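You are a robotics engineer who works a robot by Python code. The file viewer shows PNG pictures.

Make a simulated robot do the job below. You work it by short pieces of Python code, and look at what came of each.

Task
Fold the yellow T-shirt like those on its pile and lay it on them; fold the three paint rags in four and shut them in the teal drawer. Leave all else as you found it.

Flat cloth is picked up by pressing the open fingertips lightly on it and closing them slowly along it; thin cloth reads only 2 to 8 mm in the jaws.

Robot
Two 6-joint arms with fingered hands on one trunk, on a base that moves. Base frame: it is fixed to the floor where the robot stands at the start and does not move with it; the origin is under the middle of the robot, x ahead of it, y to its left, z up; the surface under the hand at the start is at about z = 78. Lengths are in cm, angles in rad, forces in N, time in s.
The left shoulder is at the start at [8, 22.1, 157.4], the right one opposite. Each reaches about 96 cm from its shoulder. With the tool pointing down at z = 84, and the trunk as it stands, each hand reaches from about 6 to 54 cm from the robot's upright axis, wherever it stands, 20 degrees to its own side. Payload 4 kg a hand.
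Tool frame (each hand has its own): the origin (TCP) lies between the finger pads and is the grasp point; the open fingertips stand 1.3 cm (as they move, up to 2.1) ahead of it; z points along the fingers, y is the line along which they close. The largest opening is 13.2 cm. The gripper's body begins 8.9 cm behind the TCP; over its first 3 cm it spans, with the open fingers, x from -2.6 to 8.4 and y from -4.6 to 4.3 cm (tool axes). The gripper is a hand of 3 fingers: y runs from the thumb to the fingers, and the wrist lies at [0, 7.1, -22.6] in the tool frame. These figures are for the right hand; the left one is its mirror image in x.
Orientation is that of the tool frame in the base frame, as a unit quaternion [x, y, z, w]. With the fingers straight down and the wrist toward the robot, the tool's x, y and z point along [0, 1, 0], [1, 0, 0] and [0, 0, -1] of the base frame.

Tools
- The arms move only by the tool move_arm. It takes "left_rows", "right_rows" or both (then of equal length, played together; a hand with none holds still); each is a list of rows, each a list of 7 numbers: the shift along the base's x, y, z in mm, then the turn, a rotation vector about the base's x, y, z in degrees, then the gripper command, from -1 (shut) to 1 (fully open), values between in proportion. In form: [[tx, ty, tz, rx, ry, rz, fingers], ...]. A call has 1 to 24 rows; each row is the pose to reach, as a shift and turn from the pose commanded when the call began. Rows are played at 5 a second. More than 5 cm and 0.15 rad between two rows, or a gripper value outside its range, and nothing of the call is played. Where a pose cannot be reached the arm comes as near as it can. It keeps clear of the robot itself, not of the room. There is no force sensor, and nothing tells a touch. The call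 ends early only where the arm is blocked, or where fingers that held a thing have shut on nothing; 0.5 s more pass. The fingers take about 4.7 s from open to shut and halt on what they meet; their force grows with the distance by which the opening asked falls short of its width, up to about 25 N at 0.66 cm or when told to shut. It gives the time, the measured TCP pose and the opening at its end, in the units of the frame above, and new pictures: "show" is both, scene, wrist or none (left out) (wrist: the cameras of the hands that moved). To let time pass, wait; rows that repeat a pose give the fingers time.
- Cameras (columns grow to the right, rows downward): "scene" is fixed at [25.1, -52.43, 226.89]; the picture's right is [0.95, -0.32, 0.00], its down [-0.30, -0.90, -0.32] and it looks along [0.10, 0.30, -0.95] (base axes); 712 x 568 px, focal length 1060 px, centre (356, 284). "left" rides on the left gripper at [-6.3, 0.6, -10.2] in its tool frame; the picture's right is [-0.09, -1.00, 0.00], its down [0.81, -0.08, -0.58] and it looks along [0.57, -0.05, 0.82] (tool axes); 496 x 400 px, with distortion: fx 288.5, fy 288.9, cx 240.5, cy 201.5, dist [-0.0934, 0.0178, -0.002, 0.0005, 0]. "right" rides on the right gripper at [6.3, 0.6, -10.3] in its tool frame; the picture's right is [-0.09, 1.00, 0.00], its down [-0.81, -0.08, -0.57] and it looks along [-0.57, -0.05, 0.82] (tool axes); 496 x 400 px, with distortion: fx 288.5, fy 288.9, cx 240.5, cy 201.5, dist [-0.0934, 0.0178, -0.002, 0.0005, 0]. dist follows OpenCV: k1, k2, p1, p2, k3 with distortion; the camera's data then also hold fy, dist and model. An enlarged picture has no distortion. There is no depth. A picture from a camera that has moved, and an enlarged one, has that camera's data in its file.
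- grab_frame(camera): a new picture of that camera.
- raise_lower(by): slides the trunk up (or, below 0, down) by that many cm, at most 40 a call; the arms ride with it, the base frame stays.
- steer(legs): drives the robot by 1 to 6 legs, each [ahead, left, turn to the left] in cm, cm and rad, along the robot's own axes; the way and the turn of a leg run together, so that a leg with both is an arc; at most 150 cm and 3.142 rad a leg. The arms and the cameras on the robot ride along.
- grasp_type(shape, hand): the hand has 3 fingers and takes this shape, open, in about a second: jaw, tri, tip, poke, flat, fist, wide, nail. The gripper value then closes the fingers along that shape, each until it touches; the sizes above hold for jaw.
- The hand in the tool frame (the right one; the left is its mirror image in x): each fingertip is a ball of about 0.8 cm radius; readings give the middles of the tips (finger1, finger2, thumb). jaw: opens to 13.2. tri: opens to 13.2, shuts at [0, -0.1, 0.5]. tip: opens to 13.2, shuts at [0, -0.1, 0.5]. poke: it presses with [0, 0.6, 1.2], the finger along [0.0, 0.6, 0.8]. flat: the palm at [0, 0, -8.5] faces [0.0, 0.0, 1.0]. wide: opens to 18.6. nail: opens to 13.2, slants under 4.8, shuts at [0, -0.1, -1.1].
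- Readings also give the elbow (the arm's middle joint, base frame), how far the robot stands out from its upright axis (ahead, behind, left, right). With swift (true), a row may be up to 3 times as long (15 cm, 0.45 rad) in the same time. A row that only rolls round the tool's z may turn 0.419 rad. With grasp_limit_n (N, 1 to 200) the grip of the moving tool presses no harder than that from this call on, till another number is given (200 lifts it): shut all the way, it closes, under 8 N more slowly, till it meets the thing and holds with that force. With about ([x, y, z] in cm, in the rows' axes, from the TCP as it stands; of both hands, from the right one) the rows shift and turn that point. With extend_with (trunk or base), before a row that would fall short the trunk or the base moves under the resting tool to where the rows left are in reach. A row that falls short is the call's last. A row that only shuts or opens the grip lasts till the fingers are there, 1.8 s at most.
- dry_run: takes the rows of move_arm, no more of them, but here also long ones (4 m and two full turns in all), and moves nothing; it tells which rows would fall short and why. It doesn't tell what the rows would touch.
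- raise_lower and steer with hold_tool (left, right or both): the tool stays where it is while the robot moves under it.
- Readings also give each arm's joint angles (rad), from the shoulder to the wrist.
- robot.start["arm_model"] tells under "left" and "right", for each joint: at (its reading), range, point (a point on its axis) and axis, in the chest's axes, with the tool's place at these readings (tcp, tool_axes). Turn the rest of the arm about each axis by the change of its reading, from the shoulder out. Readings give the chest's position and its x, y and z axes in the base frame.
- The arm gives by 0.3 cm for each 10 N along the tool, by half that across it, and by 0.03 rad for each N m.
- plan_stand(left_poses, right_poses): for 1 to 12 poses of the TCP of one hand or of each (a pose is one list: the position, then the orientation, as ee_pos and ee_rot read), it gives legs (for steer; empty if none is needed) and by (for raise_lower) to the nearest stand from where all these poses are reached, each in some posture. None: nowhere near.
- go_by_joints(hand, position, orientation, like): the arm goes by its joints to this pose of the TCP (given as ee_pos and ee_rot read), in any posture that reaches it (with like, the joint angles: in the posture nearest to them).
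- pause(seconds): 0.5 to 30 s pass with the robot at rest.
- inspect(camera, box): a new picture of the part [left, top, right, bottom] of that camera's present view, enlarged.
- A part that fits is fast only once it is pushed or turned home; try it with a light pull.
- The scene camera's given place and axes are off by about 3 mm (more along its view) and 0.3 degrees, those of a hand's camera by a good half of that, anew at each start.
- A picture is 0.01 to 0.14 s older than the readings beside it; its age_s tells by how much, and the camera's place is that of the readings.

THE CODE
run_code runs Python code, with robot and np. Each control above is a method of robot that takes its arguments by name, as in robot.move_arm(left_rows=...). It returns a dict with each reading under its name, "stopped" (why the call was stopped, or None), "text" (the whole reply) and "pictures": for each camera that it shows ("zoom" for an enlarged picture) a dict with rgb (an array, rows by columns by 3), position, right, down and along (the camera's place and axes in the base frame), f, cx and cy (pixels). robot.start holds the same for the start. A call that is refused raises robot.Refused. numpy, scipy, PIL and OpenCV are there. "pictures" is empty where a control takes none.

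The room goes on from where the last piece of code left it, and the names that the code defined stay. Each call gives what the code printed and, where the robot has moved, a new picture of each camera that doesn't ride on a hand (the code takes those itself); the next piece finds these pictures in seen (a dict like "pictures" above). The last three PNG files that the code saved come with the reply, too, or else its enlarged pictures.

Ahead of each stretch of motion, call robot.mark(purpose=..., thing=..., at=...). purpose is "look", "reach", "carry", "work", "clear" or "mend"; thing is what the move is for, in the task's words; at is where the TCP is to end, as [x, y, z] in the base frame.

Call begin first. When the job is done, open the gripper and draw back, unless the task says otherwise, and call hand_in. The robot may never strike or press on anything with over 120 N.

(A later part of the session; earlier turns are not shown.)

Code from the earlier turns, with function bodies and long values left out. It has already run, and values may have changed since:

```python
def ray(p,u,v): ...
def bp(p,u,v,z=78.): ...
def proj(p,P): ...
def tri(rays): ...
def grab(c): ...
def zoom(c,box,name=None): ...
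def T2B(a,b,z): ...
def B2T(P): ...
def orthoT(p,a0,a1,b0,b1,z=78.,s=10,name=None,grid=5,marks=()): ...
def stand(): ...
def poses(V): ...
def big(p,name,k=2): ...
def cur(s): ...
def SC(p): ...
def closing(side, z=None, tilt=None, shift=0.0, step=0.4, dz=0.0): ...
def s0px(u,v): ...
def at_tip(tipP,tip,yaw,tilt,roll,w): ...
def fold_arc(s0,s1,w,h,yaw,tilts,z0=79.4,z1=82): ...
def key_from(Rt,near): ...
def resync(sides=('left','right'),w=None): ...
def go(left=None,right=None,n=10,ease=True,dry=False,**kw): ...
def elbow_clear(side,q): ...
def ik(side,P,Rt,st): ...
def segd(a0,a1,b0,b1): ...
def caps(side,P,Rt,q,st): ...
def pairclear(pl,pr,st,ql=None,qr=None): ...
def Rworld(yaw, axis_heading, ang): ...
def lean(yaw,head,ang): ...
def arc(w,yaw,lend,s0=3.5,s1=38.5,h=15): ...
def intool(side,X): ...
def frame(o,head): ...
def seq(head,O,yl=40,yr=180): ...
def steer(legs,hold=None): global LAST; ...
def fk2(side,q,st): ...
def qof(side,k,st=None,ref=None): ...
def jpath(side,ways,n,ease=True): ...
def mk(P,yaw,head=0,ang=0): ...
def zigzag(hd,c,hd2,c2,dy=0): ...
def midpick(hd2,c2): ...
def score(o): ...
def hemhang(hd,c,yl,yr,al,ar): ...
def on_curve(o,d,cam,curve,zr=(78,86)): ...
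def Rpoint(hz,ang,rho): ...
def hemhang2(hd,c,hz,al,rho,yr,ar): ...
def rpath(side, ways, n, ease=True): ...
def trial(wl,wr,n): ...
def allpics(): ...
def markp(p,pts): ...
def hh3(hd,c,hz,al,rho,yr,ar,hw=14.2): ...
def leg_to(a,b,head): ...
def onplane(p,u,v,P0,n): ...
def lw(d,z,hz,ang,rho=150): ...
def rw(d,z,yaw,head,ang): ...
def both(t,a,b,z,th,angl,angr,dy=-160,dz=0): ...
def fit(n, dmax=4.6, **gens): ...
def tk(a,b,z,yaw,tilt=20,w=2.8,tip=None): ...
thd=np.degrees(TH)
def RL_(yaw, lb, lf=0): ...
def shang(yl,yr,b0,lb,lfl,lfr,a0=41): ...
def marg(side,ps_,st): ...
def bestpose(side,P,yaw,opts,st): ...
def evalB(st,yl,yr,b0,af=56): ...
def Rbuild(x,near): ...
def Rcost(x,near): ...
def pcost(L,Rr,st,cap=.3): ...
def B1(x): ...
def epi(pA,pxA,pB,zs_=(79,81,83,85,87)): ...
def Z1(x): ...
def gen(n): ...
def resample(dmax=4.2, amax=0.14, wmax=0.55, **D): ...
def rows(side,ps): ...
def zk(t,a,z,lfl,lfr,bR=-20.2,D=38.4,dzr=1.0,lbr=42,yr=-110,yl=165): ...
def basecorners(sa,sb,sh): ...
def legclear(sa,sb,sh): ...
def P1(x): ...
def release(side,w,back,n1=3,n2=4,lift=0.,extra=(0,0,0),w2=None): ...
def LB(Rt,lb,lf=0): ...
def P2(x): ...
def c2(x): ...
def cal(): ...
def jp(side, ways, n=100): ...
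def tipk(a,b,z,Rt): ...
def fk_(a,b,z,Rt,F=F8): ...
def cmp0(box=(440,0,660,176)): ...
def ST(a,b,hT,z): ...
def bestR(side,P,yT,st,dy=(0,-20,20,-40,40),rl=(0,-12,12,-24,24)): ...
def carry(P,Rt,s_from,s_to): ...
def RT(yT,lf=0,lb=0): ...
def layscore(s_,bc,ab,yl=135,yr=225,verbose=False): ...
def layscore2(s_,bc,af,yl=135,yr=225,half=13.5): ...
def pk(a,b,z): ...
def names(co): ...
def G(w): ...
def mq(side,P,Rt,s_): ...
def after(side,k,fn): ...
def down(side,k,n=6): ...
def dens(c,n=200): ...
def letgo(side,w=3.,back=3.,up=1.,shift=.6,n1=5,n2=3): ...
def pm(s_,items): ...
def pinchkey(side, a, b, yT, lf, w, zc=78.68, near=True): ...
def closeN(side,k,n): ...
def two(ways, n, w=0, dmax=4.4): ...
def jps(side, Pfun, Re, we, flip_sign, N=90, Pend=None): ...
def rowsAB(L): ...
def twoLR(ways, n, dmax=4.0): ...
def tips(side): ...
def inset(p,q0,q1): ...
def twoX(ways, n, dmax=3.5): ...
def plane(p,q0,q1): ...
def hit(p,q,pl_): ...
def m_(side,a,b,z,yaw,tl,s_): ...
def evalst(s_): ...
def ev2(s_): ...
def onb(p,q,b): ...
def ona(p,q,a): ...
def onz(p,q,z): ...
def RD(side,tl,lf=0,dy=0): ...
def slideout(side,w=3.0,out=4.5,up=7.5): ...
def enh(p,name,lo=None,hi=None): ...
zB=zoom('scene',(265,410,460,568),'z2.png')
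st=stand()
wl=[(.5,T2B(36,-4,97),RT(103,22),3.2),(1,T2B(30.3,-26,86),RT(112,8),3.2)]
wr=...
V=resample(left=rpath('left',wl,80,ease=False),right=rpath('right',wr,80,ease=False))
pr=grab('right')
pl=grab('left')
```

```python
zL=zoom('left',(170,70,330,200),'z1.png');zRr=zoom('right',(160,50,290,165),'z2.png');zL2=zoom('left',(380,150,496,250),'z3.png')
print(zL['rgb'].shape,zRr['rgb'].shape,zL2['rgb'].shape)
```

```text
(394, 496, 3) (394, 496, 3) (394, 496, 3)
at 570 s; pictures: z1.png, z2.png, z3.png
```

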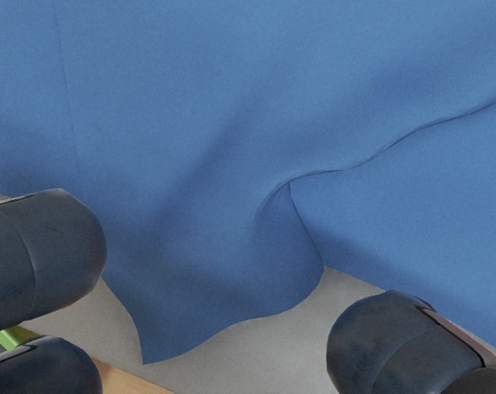

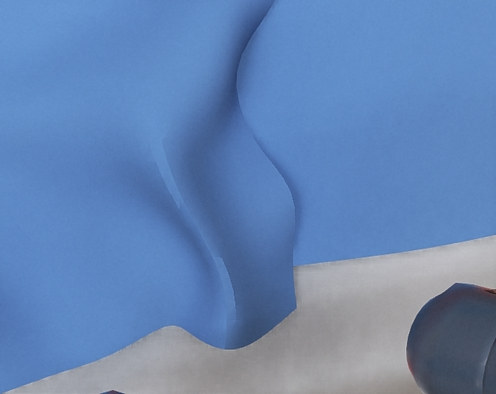

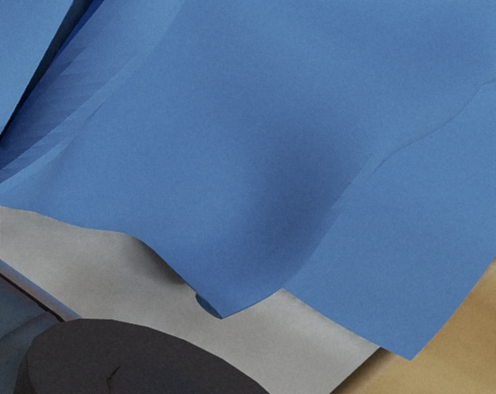

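```python
zBc=SC(zB)
def tr(nm,*pp):
    X,e=tri([ray(p,*q) for p,q in pp]);print(nm,B2T(X).round(2),np.round(e,2))
tr('L tip',(zL,(143,364)),(zBc,(46,326)))
tr('L notch',(zL,(291,181)),(zBc,(190,327)),(pr,(48/2,365/2)))
tr('L edge/hem cross',(zL,(324,266)),(zBc,(160,377)))
tr('R crest at edge',(zRr,(226,349)),(zL2,(221,319)))
tr('R lower corner',(pr,(636/2,226/2)),(zL2,(411,360)))
print('R tip',onz(zRr,(297,308),78.3).round(1),proj(zL2,bp(zRr,297,308,78.3)).round(0))
for q in((232,290),(205,240),(175,190),(160,150)):
    print(q,[(z,onz(zRr,q,z)[:2].round(1).tolist(),proj(zL2,bp(zRr,*q,z))[0].round(0).tolist()) for z in(79.5,80.3)])
for q in((265,205),(300,165),(350,150),(400,115)):
    print(q,[(z,onz(zL,q,z)[:2].round(1).tolist(),proj(zBc,bp(zL,*q,z))[0].round(0).tolist(),(proj(pr,bp(zL,*q,z))[0]*2).round(0).tolist()) for z in(79.5,80.5)])
z4=zoom('right',(0,120,130,250),'z1.png')
```

```text
L tip [ 26.36 -26.74  78.48] [0.18 0.18]
L notch [ 31.84 -27.54  79.15] [0.13 0.16 0.04]
L edge/hem cross [ 30.5  -29.25  78.74] [0.17 0.17]
R crest at edge [ 30.99 -42.86  80.19] [0.01 0.01]
R lower corner [ 31.73 -49.65  78.67] [0.05 0.05]
R tip [ 31.  -44.2  78.3] [[208. 291.]]
(232, 290) [(79.5, [31.9, -43.2], [242.0, 272.0]), (80.3, [32.1, -43.3], [279.0, 289.0])]
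(205, 240) [(79.5, [32.9, -42.9], [271.0, 227.0]), (80.3, [33.0, -43.0], [309.0, 246.0])]
(175, 190) [(79.5, [33.9, -42.6], [299.0, 181.0]), (80.3, [34.0, -42.7], [337.0, 201.0])]
(160, 150) [(79.5, [34.7, -42.5], [325.0, 149.0]), (80.3, [34.7, -42.7], [364.0, 170.0])]
(265, 205) [(79.5, [31.1, -27.1], [166.0, 316.0], [43.0, 387.0]), (80.5, [31.3, -26.9], [169.0, 306.0], [17.0, 394.0])]
(300, 165) [(79.5, [32.2, -27.4], [193.0, 319.0], [34.0, 361.0]), (80.5, [32.3, -27.1], [195.0, 309.0], [8.0, 369.0])]
(350, 150) [(79.5, [32.9, -28.2], [214.0, 337.0], [41.0, 339.0]), (80.5, [33.0, -27.9], [215.0, 326.0], [14.0, 347.0])]
(400, 115) [(79.5, [33.9, -28.7], [243.0, 349.0], [39.0, 308.0]), (80.5, [33.9, -28.4], [242.0, 337.0], [11.0, 318.0])]
at 570 s; pictures: z1.png
```

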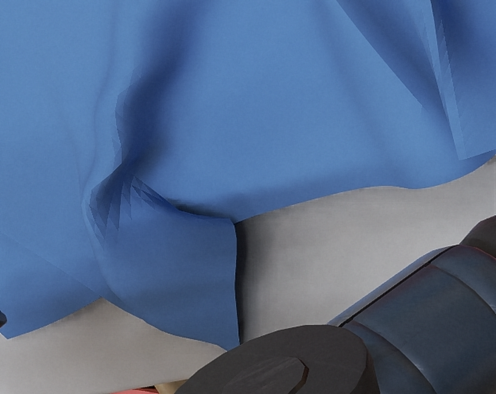

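```python
kL=[*T2B(29.75,-27.1,79.25),116+thd,1.5,0,1.8]
kR=[*T2B(32.35,-43.0,79.72),-86+thd,1.5,0,2.7]
Vl=down('left',kL,6);Vr=down('right',kR,6);print(pairclear(poses(Vl),poses(Vr),st))
r=go(Vl,Vr)
print([B2T(t).round(2).tolist() for t in tips('left')],[B2T(t).round(2).tolist() for t in tips('right')])
pr=grab('right');pl=grab('left');big(pl,'l.png');big(pr,'r.png')
```

```text
((4.8, 5, 'f2', 'f2'), 0.42, 0.2)
left margin,jump (0.42, 0.12) step [1.75, 0.078]
right margin,jump (0.2, 0.15) step [2.1, 0.128]
t 571.3 stopped None stand (-23.49, -3.33, -0.221, 144.53)
  left [ 23.32 -32.98  79.67] T [ 29.8 -27.3  79.7] err [-0.03 -0.21  0.42] [ 0.2  0.2 -0. ] w 1.94 [[-1.23, 1.66, 0.49], [1.2, 1.85, 0.47], [-0.04, -1.59, 0.27]] q [-0.702, 0.506, 0.0, 0.848, 0.367, -0.759, 2.545]
  right [ 22.53 -48.85  79.73] T [ 32.3 -43.   79.7] err [-0.    0.02  0.01] [-0.2  0.4  0.2] w 2.75 [[1.19, 2.25, 0.52], [-1.18, 2.22, 0.53], [0.0, -2.27, 0.47]] q [0.374, 0.386, 0.0, 1.042, 0.599, -1.731, 1.124]
[[30.13, -25.26, 79.23], [27.87, -26.16, 79.26], [30.49, -28.71, 79.35]] [[33.69, -45.16, 79.27], [31.33, -45.3, 79.27], [32.18, -40.74, 79.19]]
at 571 s; pictures: scene, l.png, r.png
```

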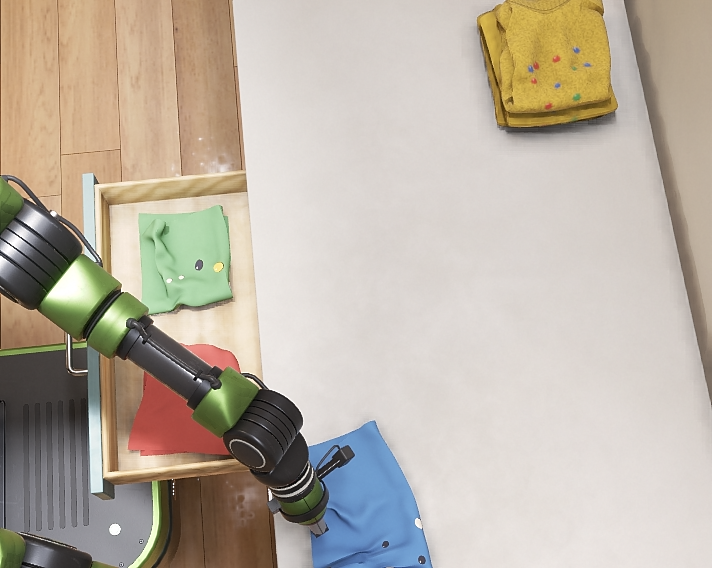

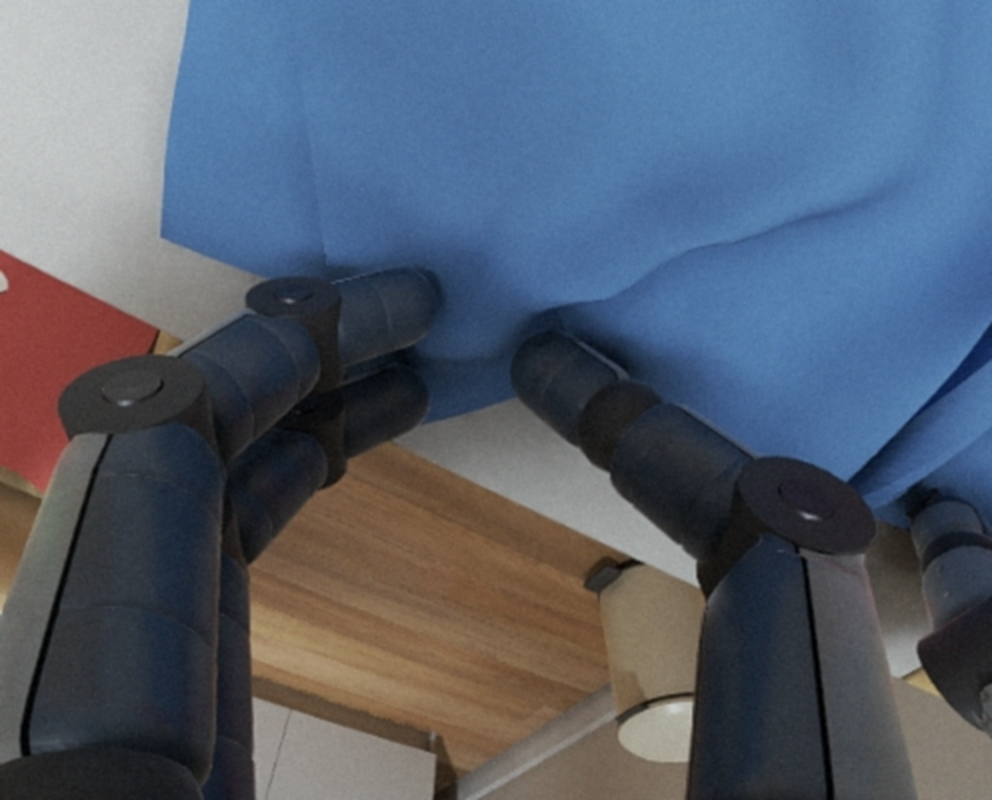

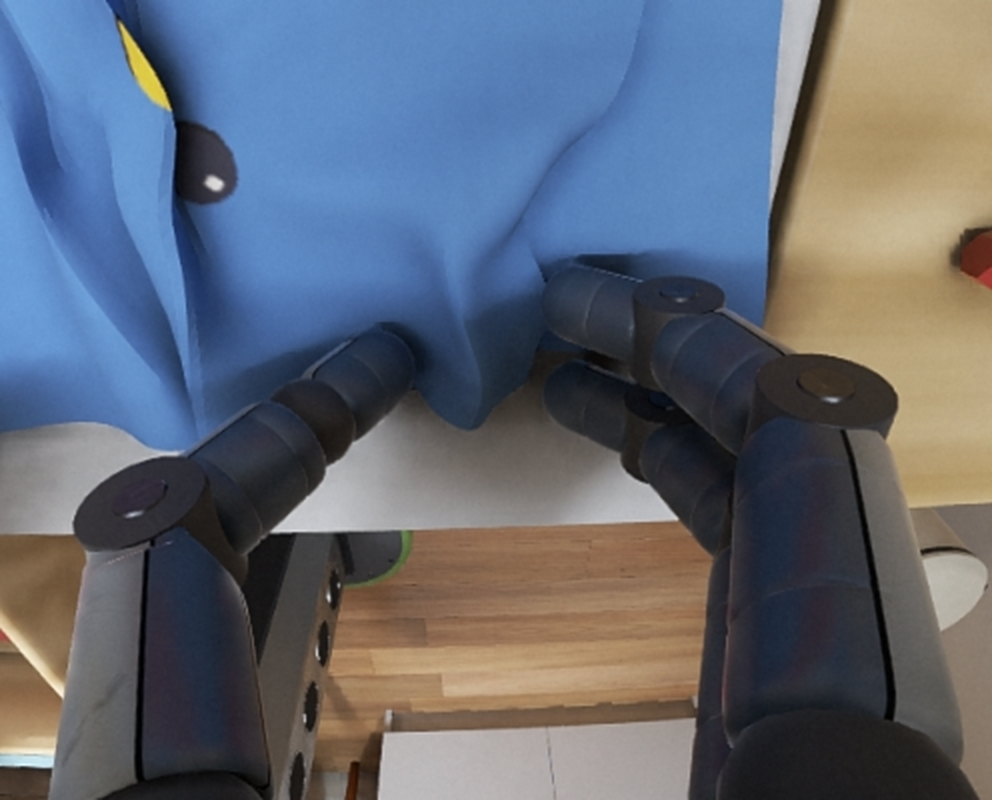

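```python
nn=7
kl=np.array(cur('left'),float);kl[4]=-2;kl[2]=79.2
r=go(closeN('left',kl,nn),closeN('right',np.array(cur('right'),float),nn))
pr=grab('right');pl=grab('left');big(pl,'l.png');big(pr,'r.png')
```

```text
left margin,jump (0.51, 0.06) step [0.05, 0.061]
right margin,jump (0.28, 0.0) step [0.0, 0.0]
t 574.2 stopped None stand (-23.48, -3.33, -0.221, 144.52)
  left [ 23.31 -32.88  79.42] T [ 29.7 -27.2  79.4] err [-0.04 -0.11  0.22] [ 0.3  0.2 -0. ] w 0.33 [[-1.18, 0.72, 0.36], [1.28, 0.27, 0.25], [-0.01, -0.35, 0.02]] q [-0.691, 0.459, 0.0, 0.906, 0.421, -0.723, 2.499]
  right [ 22.56 -48.88  79.71] T [ 32.4 -43.   79.7] err [ 0.03 -0.01 -0.01] [-0.2  0.4  0.2] w 0.66 [[1.17, 0.58, 0.27], [-1.2, 0.64, 0.3], [0.0, -0.5, 0.03]] q [0.374, 0.386, 0.0, 1.045, 0.597, -1.731, 1.124]
at 574 s; pictures: scene, l.png, r.png
```

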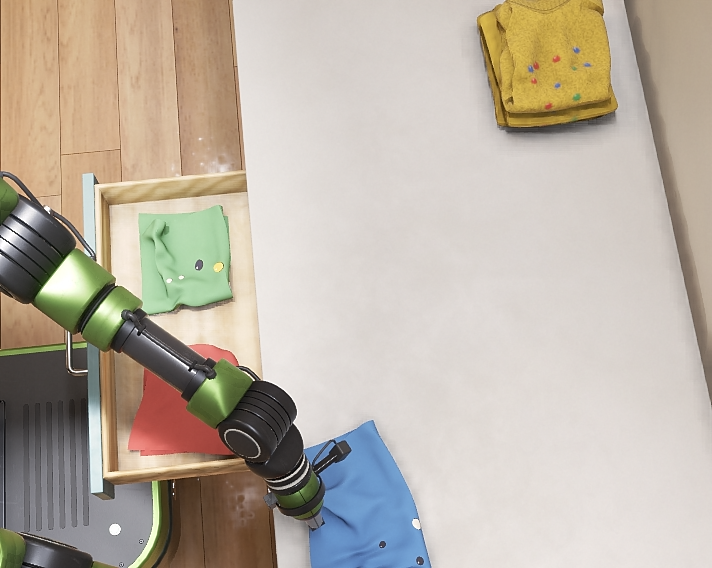

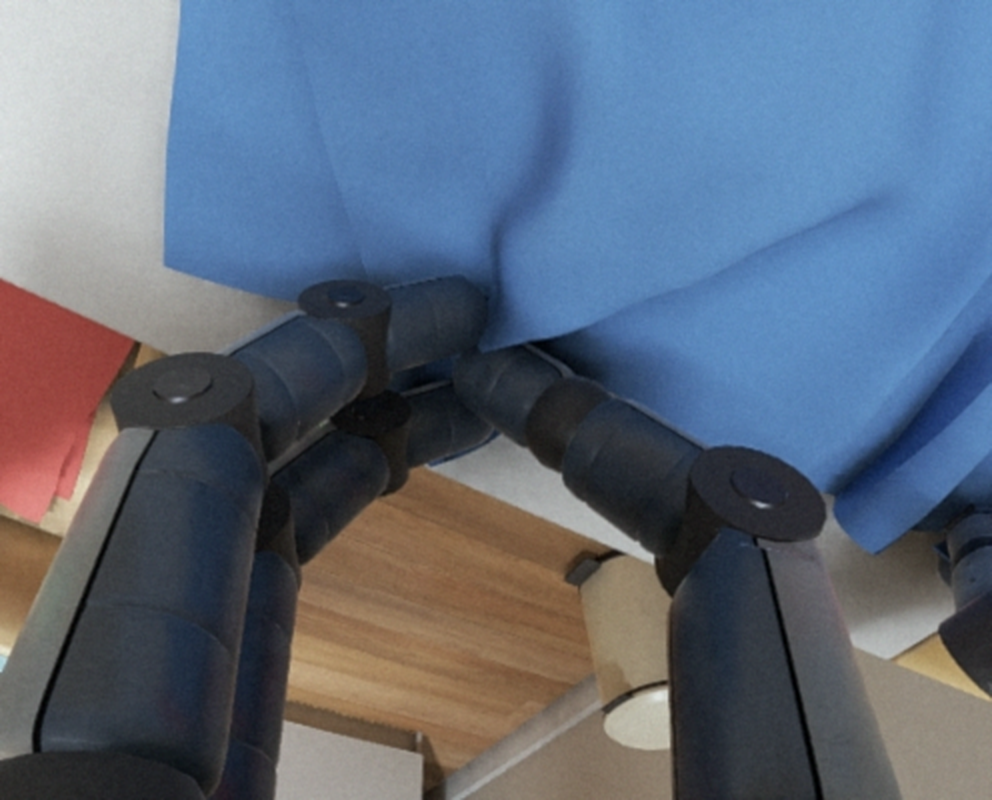

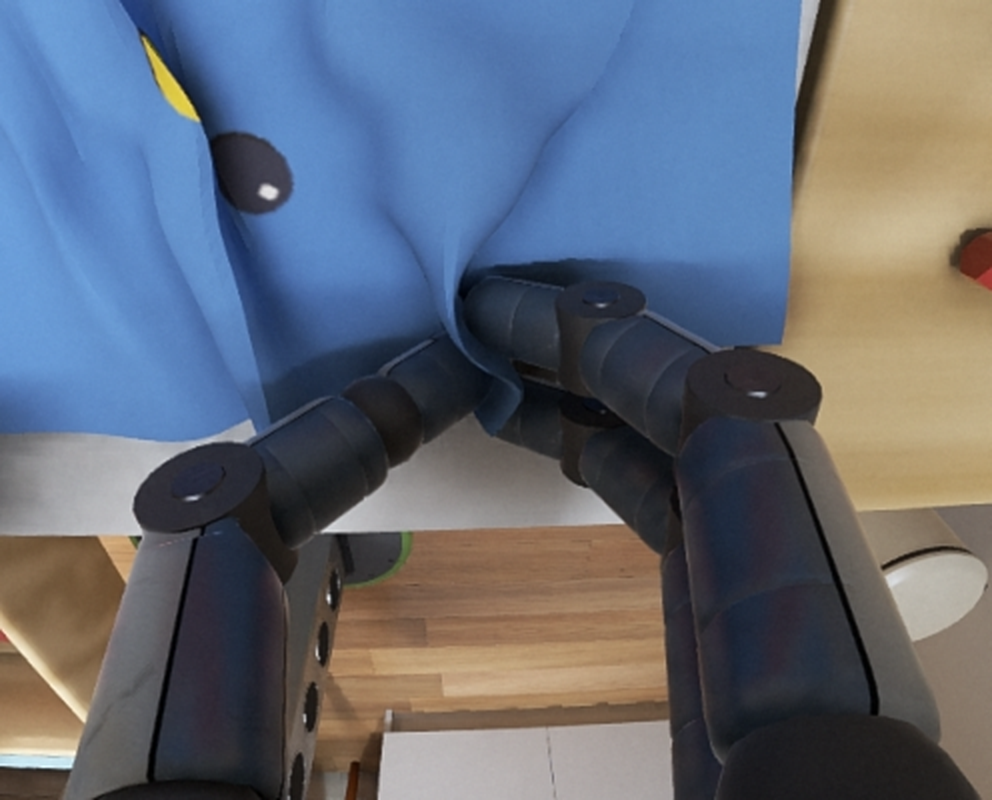

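```python
V=twoX([(.4,(30.3,-25,82,4,112),(32.6,-42.6,81.5,4,-88)),(1,(32,-17.5,84,10,105),(33.5,-41,84,10,-92))],7,dmax=2.2)
r=go(V['left'],V['right'])
ps=grab('scene');pr=grab('right');pl=grab('left');big(pl,'l.png');big(pr,'r.png');zL=zoom('left',(180,110,310,240),'z1.png')
```

```text
left margin,jump (0.51, 0.07) step [2.1, 0.038]
right margin,jump (0.27, 0.05) step [0.77, 0.03]
t 576.5 stopped None stand (-23.48, -3.33, -0.221, 144.52)
  left [ 27.49 -24.1   84.2 ] T [ 32.  -17.7  84.2] err [-0.09 -0.23  0.2 ] [ 0.3  0.1 -0.1] w 0.29 [[-1.18, 0.59, 0.36], [1.28, 0.27, 0.25], [-0.01, -0.35, 0.02]] q [-0.543, 0.25, 0.0, 1.347, 0.466, -0.981, 2.182]
  right [ 24.15 -46.99  83.98] T [ 33.5 -40.8  84. ] err [ 0.07  0.16 -0.02] [-0.3  0.1  0.2] w 0.62 [[1.21, 0.47, 0.36], [-1.2, 0.64, 0.3], [-0.02, -0.55, 0.05]] q [0.37, 0.246, 0.0, 1.356, 0.714, -1.689, 1.215]
at 577 s; pictures: scene, l.png, r.png, z1.png
```

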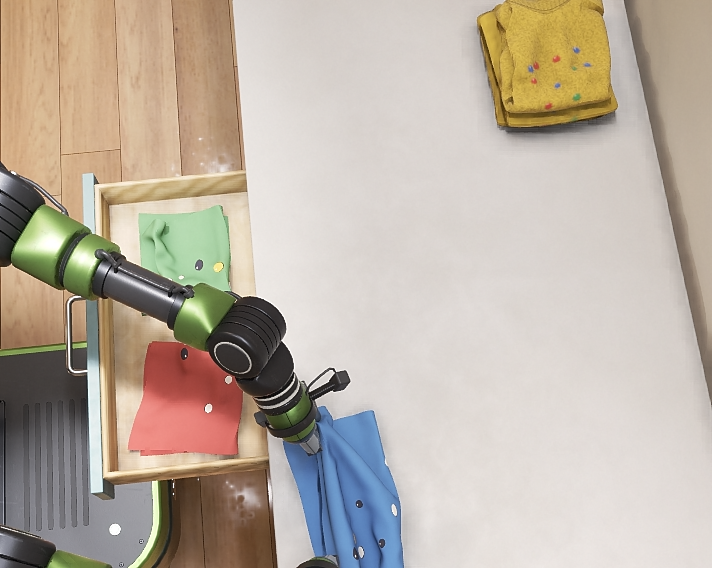

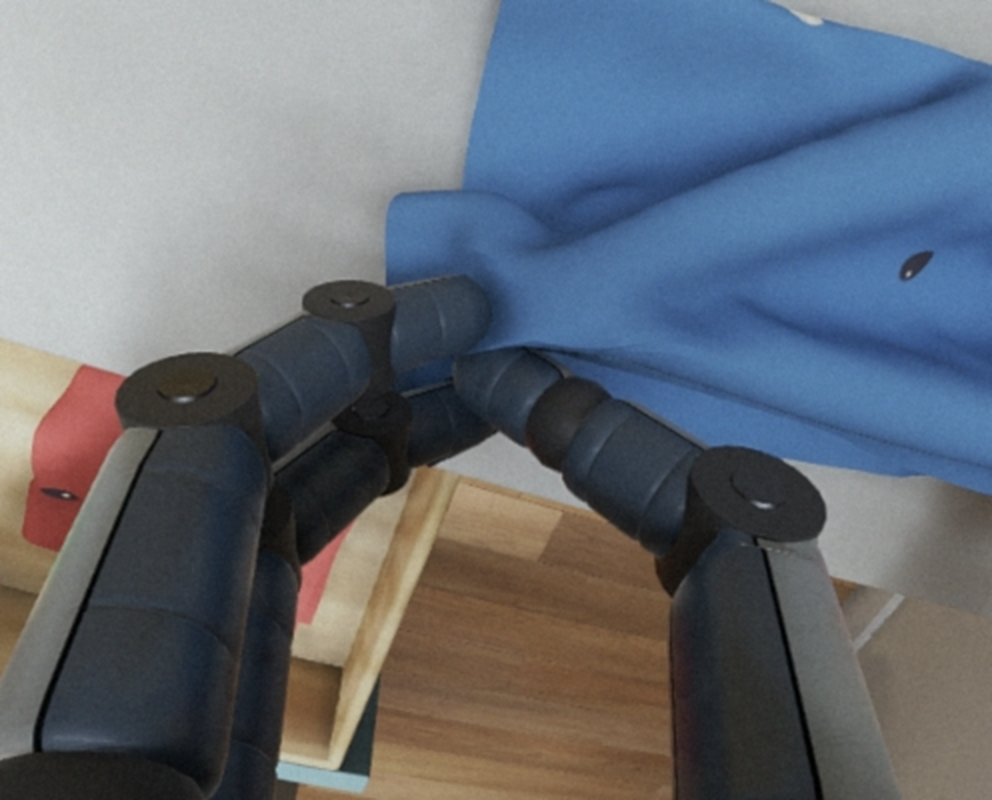

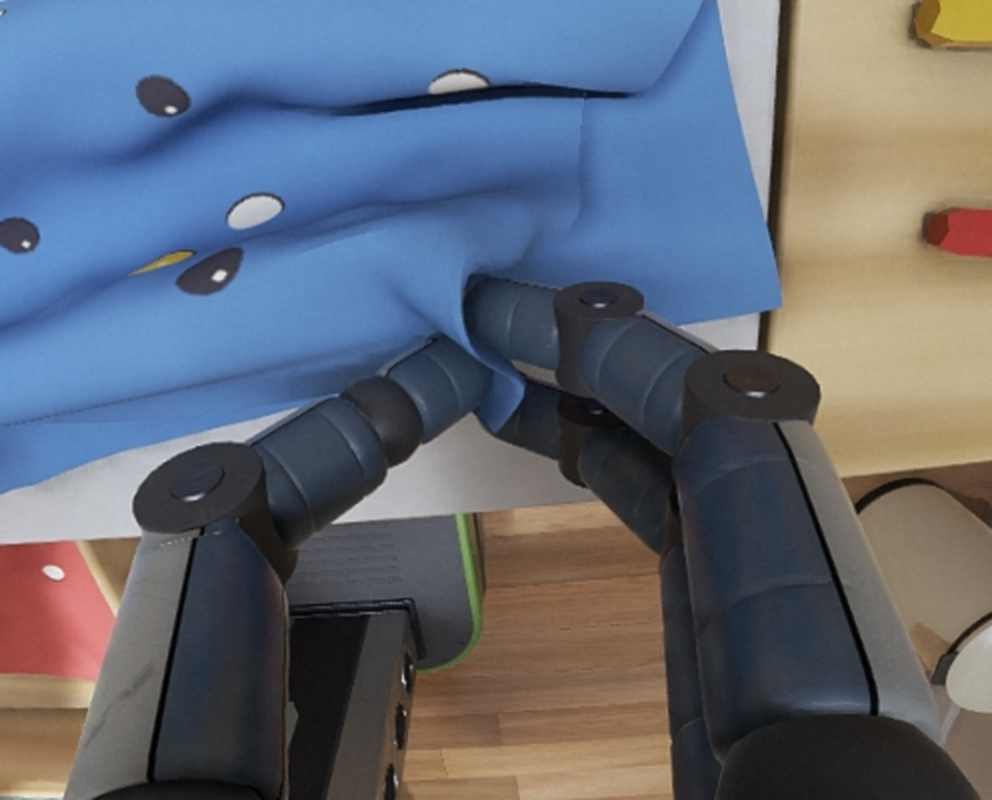

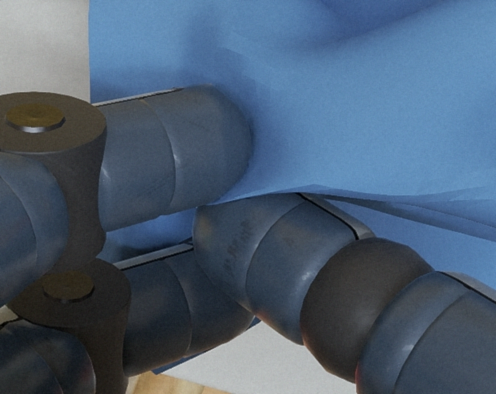

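```python
V=twoX([(.3,(36.5,-19,88.5,17,104),(38.3,-41.1,89.5,17,-92)),(.62,(44,-19.5,91.3,26,103),(46,-41.6,92.8,26,-93)),(1,(51,-19.4,91.3,32,103),(53,-41.5,92.8,32,-93))],12,dmax=2.6)
print(pairclear(poses(V['left']),poses(V['right']),st))
robot.mark(purpose='mend',thing='blue paint rag: open it and lay its lower half flat',at=list(map(float,T2B(53,-41.5,92.8))))
r=go(V['left'],V['right'])
ps=grab('scene');pr=grab('right');pl=grab('left');big(pl,'l.png');big(pr,'r.png');zB=zoom('scene',(280,380,500,568),'z1.png')
```

```text
((10.8, 5, 'f2', 'f2'), 0.61, 0.31)
left margin,jump (0.61, 0.07) step [2.45, 0.045]
right margin,jump (0.31, 0.07) step [2.59, 0.045]
t 579.9 stopped None stand (-23.48, -3.33, -0.221, 144.52)
  left [ 45.69 -29.87  91.35] T [ 51.  -19.5  91.4] err [-0.06 -0.13  0.05] [0.3 0.4 0.2] w 0.26 [[-1.18, 0.59, 0.36], [1.25, 0.16, 0.21], [0.0, -0.3, 0.02]] q [-0.466, 0.592, 0.0, 0.927, 0.525, -0.67, 1.801]
  right [ 43.11 -51.8   92.66] T [ 53.1 -41.5  92.7] err [ 0.08 -0.04 -0.14] [-0.2  0.2 -0. ] w 0.62 [[1.21, 0.47, 0.36], [-1.2, 0.64, 0.3], [-0.03, -0.5, -0.04]] q [0.309, 0.578, 0.0, 1.009, 0.86, -1.363, 1.011]
at 580 s; pictures: scene, l.png, r.png, z1.png
```

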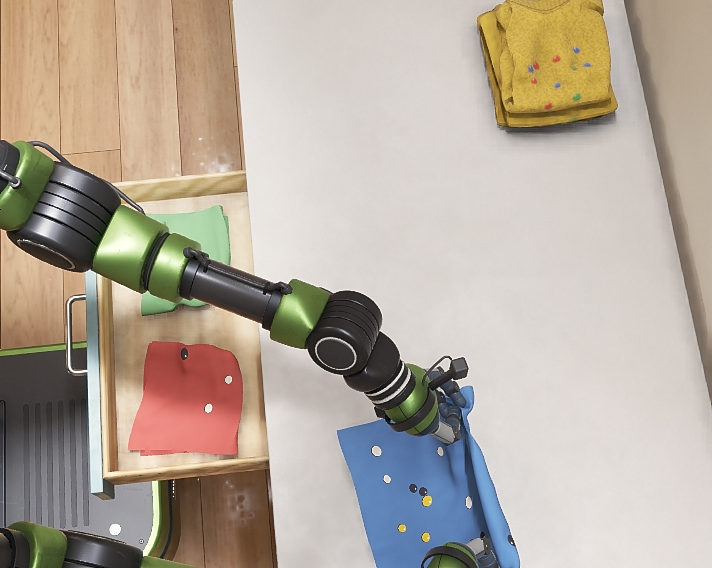

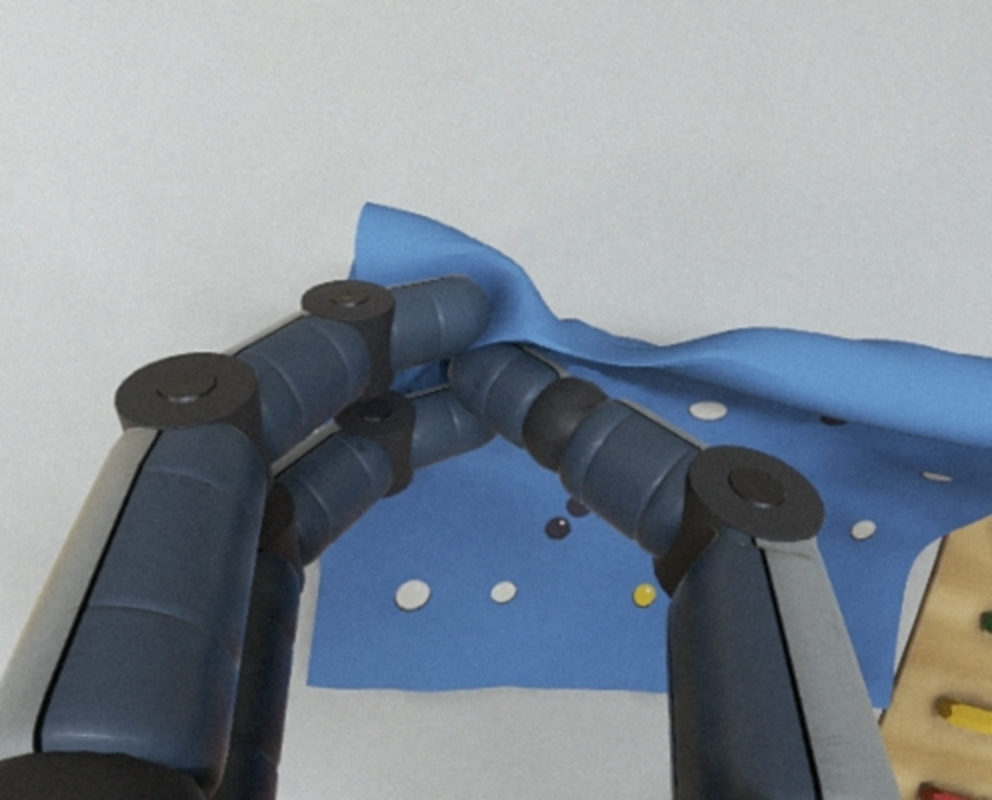

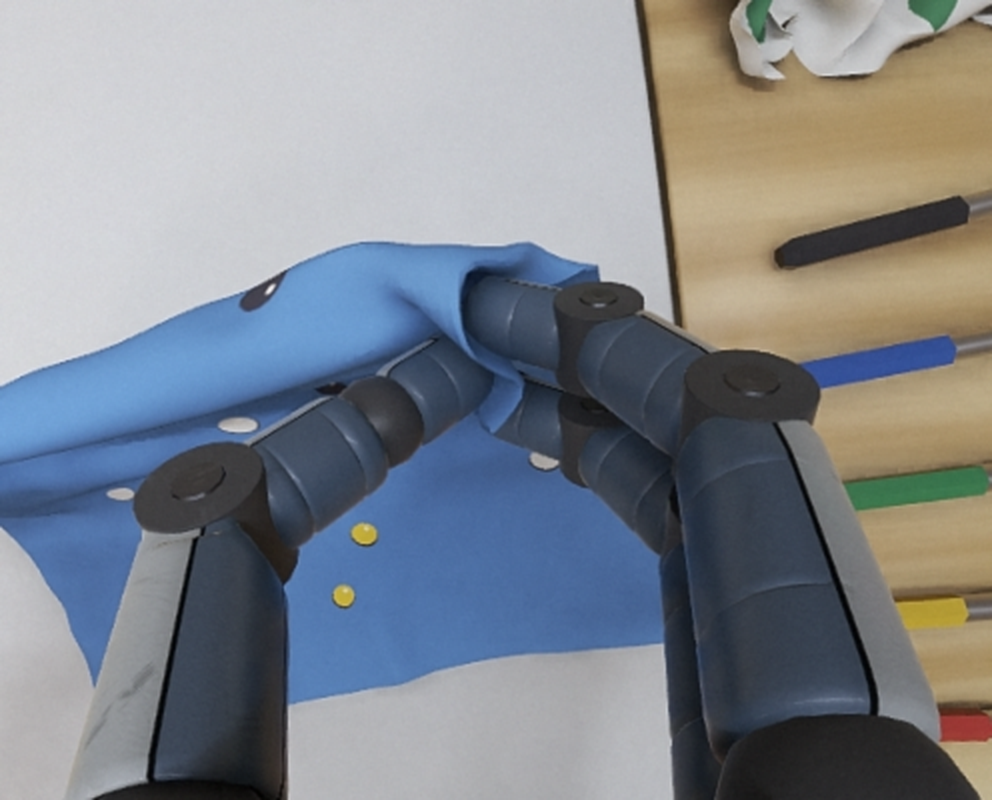

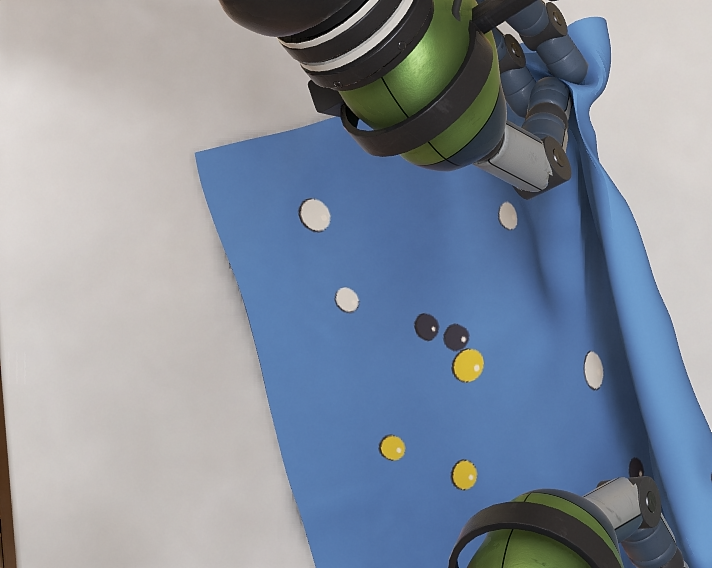

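```python
zc=SC(zB)
cl=onz(zc,(195,152),78.25);cl2=onz(pl,(308/2,685/2),78.25);cr=onz(pl,(890/2,709/2),78.25);print(cl.round(1),cl2.round(1),cr.round(1),np.linalg.norm(cl2-cr))
print('hem',[onz(pl,(u/2,v/2),78.25)[:2].round(1).tolist() for u,v in((440,689),(600,689),(665,692))],[onz(pr,(u/2,v/2),78.25)[:2].round(1).tolist() for u,v in((300,701),(520,654),(660,645))])
print('right edge',[onz(pl,(u/2,v/2),78.25)[:2].round(1).tolist() for u,v in((897,640),(906,585),(925,550),(985,520))])
print('left edge',[onz(pr,(u/2,v/2),78.25)[:2].round(1).tolist() for u,v in((95,680),(65,605),(30,555),(2,520))],[onz(zc,q,78.25)[:2].round(1).tolist() for q in((270,135),(335,116))])
for nm,a,b in(('white L',(pl,(708/2,410/2)),(pr,(120/2,494/2))),):pass
tr('white left dot',(zc,(508,215)),(pr,(120/2,494/2)))
tr('white mid dot',(zc,(594,370)),(pr,(238/2,425/2)),(pl,(708/2,410/2)))
tr('dark mid dot',(zc,(637,466)),(pr,(332/2,387/2)),(pl,(833/2,419/2)))
orthoT(pl,26,58,-54,-10,z=78.3,s=20,name='o1.png');orthoT(pr,26,58,-54,-10,z=78.3,s=20,name='o2.png')
```

```text
[ 35.8 -18.   78.2] [ 35.5 -18.   78.2] [ 39.2 -49.8  78.2] 32.07862626770608
hem [[36.5, -23.9], [37.9, -31.7], [38.3, -35.2]] [[37.8, -29.4], [39.4, -40.7], [39.2, -47.4]]
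right edge [[43.2, -48.6], [46.4, -47.9], [48.5, -48.4], [51.0, -52.1]]
left edge [[39.3, -18.0], [43.6, -17.1], [46.4, -15.5], [48.4, -14.1]] [[39.4, -17.6], [42.5, -17.1]]
white left dot [ 49.62 -22.92  80.07] [0.17 0.17]
white mid dot [ 52.24 -30.49  82.04] [0.22 0.14 0.08]
dark mid dot [ 53.29 -35.11  83.52] [0.32 0.21 0.12]
at 580 s; pictures: o1.png, o2.png
```

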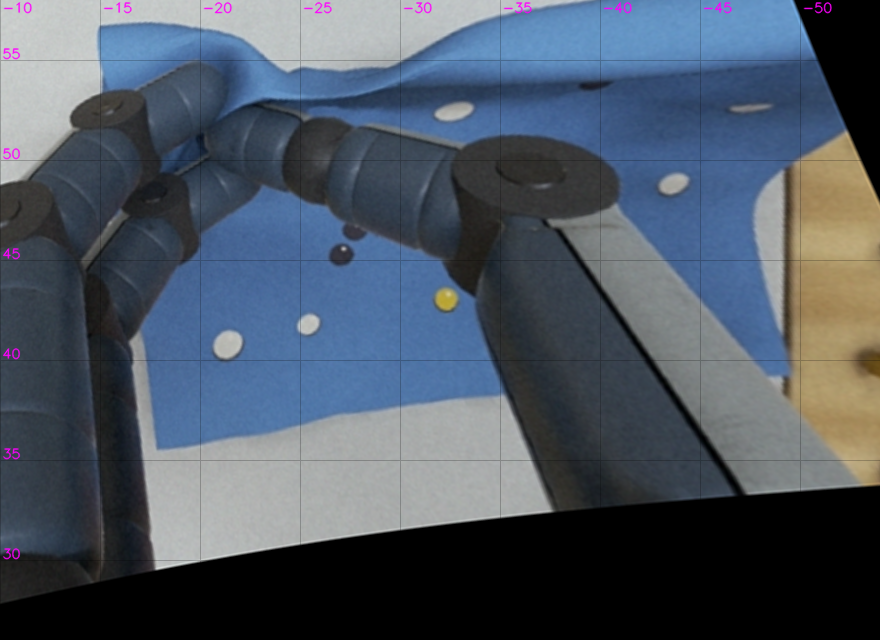

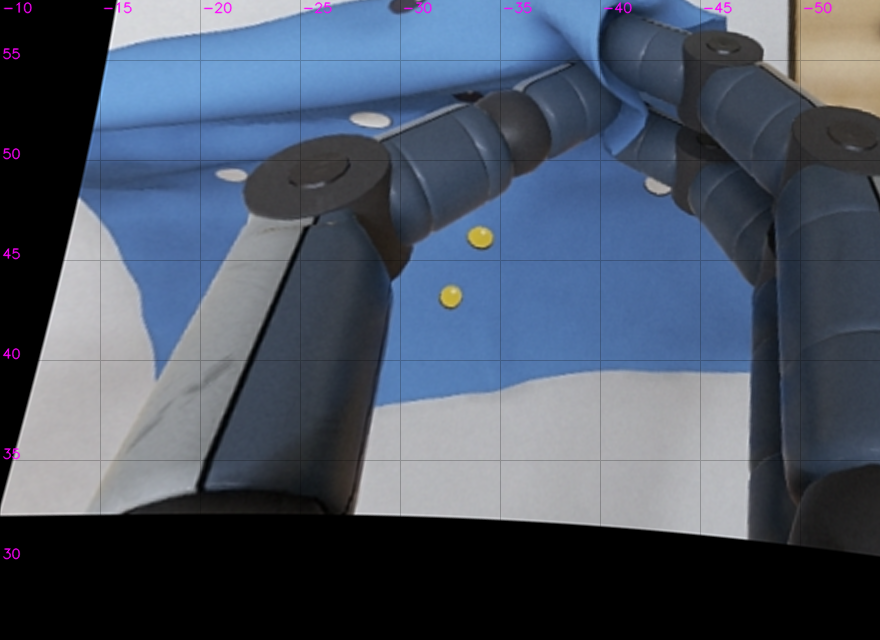

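```python
W=[(.3,(53,-19,87,40,105),(55.8,-41.1,88.2,38,-93)),(.42,(52,-19.1,86,39,105),(54.8,-41.2,87,37,-93)),(.72,(47.5,-19.9,85.8,31,105),(49.5,-42,86.3,27,-90)),(1,(43,-20.8,84.5,22,105),(44.8,-42.8,84.8,17,-87))]
V=twoX(W,12,dmax=2.2);go(V['left'],V['right'],dry=True);print(len(V['left']),pairclear(poses(V['left']),poses(V['right']),st))
if pairclear(poses(V['left']),poses(V['right']),st)[1]>.2:
    robot.mark(purpose='work',thing='blue paint rag: first fold',at=list(map(float,T2B(40.6,-45,80))))
    r=go(V['left'],V['right'])
    ps=grab('scene');pr=grab('right');pl=grab('left');zB=zoom('scene',(280,380,500,568),'z1.png');orthoT(pl,28,60,-54,-10,z=78.5,s=20,name='o1.png');orthoT(pr,28,60,-54,-10,z=78.5,s=20,name='o2.png')
```

```text
left margin,jump (0.3, 0.18) step [1.7, 0.056]
right margin,jump (0.34, 0.11) step [1.98, 0.065]
ok
12 ((10.8, 11, 'f2', 'f2'), 0.3, 0.34)
left margin,jump (0.3, 0.18) step [1.7, 0.056]
right margin,jump (0.34, 0.11) step [1.98, 0.065]
t 583.3 stopped None stand (-23.48, -3.33, -0.221, 144.52)
  left [ 37.54 -29.51  84.54] T [ 42.9 -20.9  84.5] err [-0.09 -0.09  0.04] [0.4 0.3 0.2] w 0.26 [[-1.18, 0.59, 0.36], [1.25, 0.16, 0.21], [0.0, -0.3, 0.02]] q [-0.531, 0.492, 0.0, 0.948, 0.497, -0.686, 1.972]
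  right [ 34.84 -51.41  84.71] T [ 44.9 -42.9  84.7] err [ 0.1  -0.11 -0.09] [-0.4  0.4  0.1] w 0.62 [[1.21, 0.47, 0.36], [-1.2, 0.64, 0.3], [-0.03, -0.5, -0.04]] q [0.342, 0.555, 0.0, 0.895, 0.724, -1.52, 0.993]
at 583 s; pictures: scene, z1.png, o1.png, o2.png
```

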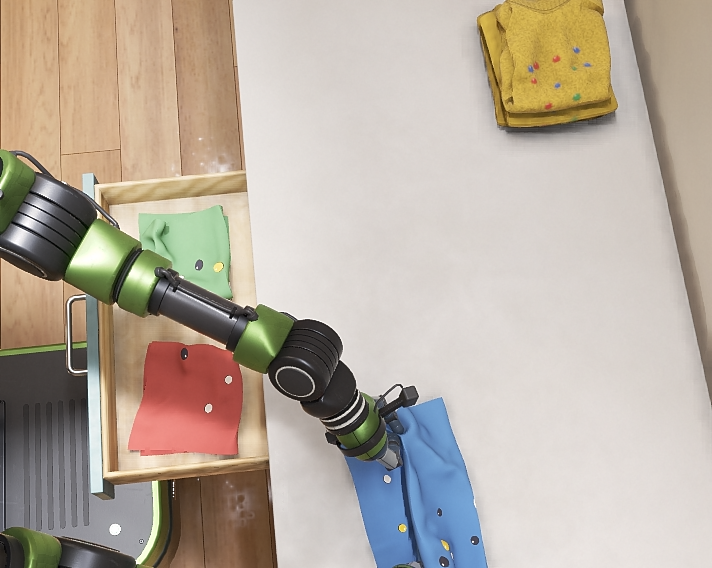

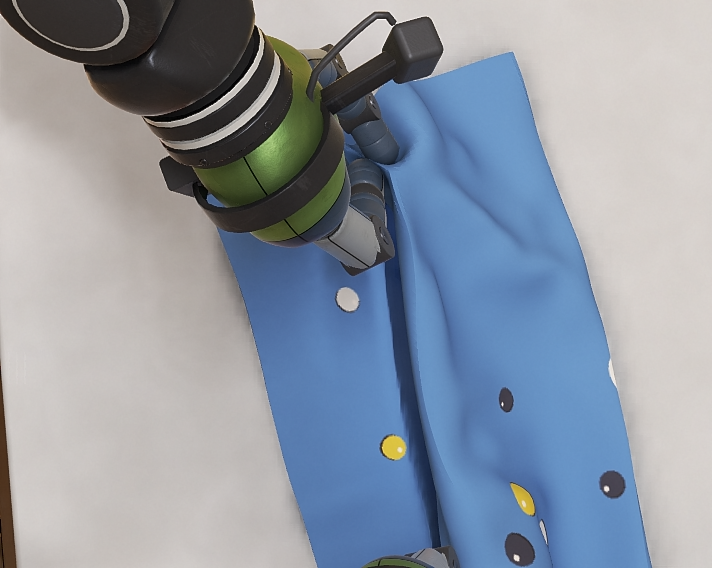

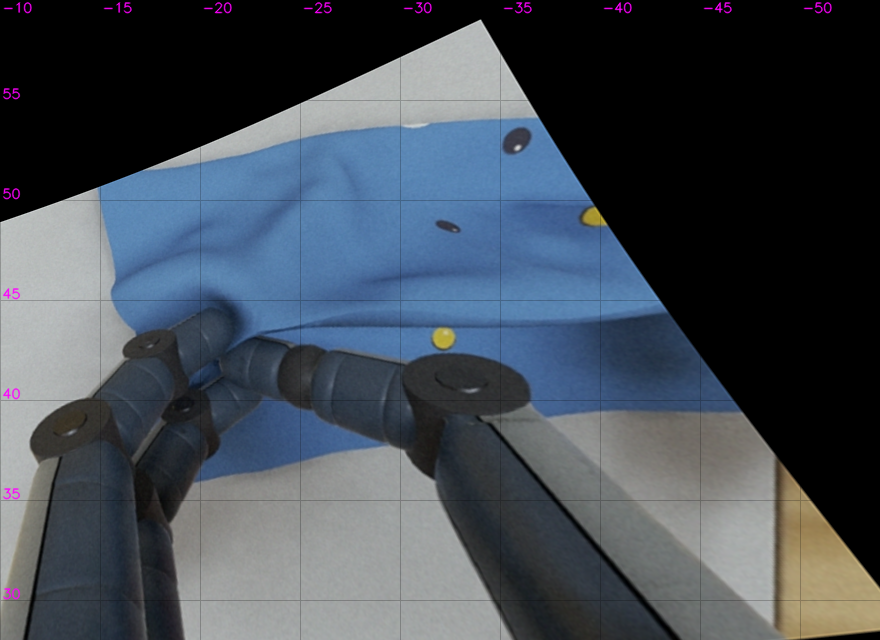

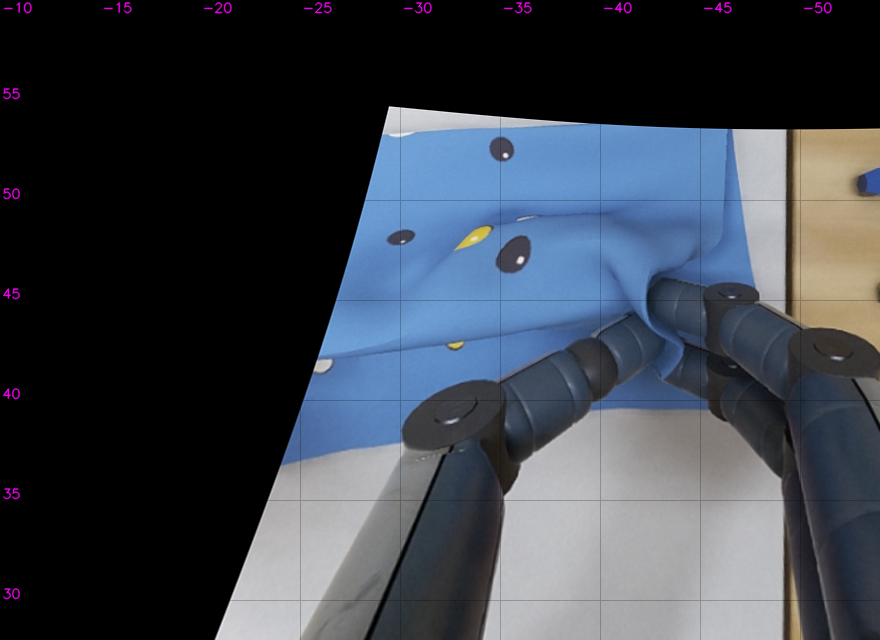

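```python
V=twoX([(.55,(40.4,-22.2,82.6,17,105),(42,-44.3,82.6,11,-85)),(1,(39.1,-22.9,80.5,12,105),(40.6,-45.1,80.1,6,-84))],6,dmax=1.8)
r=go(V['left'],V['right'])
ps=grab('scene');pr=grab('right');pl=grab('left');zB=zoom('scene',(280,380,500,568),None);orthoT(SC(zB),28,60,-42,-10,z=78.5,s=20,name='o1.png');big(pl,'l.png');big(pr,'r.png')
```

```text
left margin,jump (0.43, 0.07) step [1.36, 0.041]
right margin,jump (0.22, 0.12) step [1.51, 0.045]
t 585.1 stopped None stand (-23.48, -3.33, -0.221, 144.52)
  left [ 33.35 -30.77  80.58] T [ 39.1 -23.   80.6] err [-0.03 -0.12  0.08] [0.5 0.2 0.2] w 0.26 [[-1.18, 0.6, 0.48], [1.25, 0.16, 0.21], [0.0, -0.3, 0.02]] q [-0.565, 0.569, 0.0, 0.742, 0.565, -0.695, 2.009]
  right [ 30.27 -52.69  79.98] T [ 40.7 -45.1  80. ] err [ 0.12 -0.03 -0.12] [-0.3  0.3 -0. ] w 0.62 [[1.21, 0.47, 0.36], [-1.2, 0.64, 0.3], [-0.03, -0.5, -0.04]] q [0.375, 0.688, 0.0, 0.539, 0.635, -1.52, 0.916]
at 585 s; pictures: scene, o1.png, l.png, r.png
```

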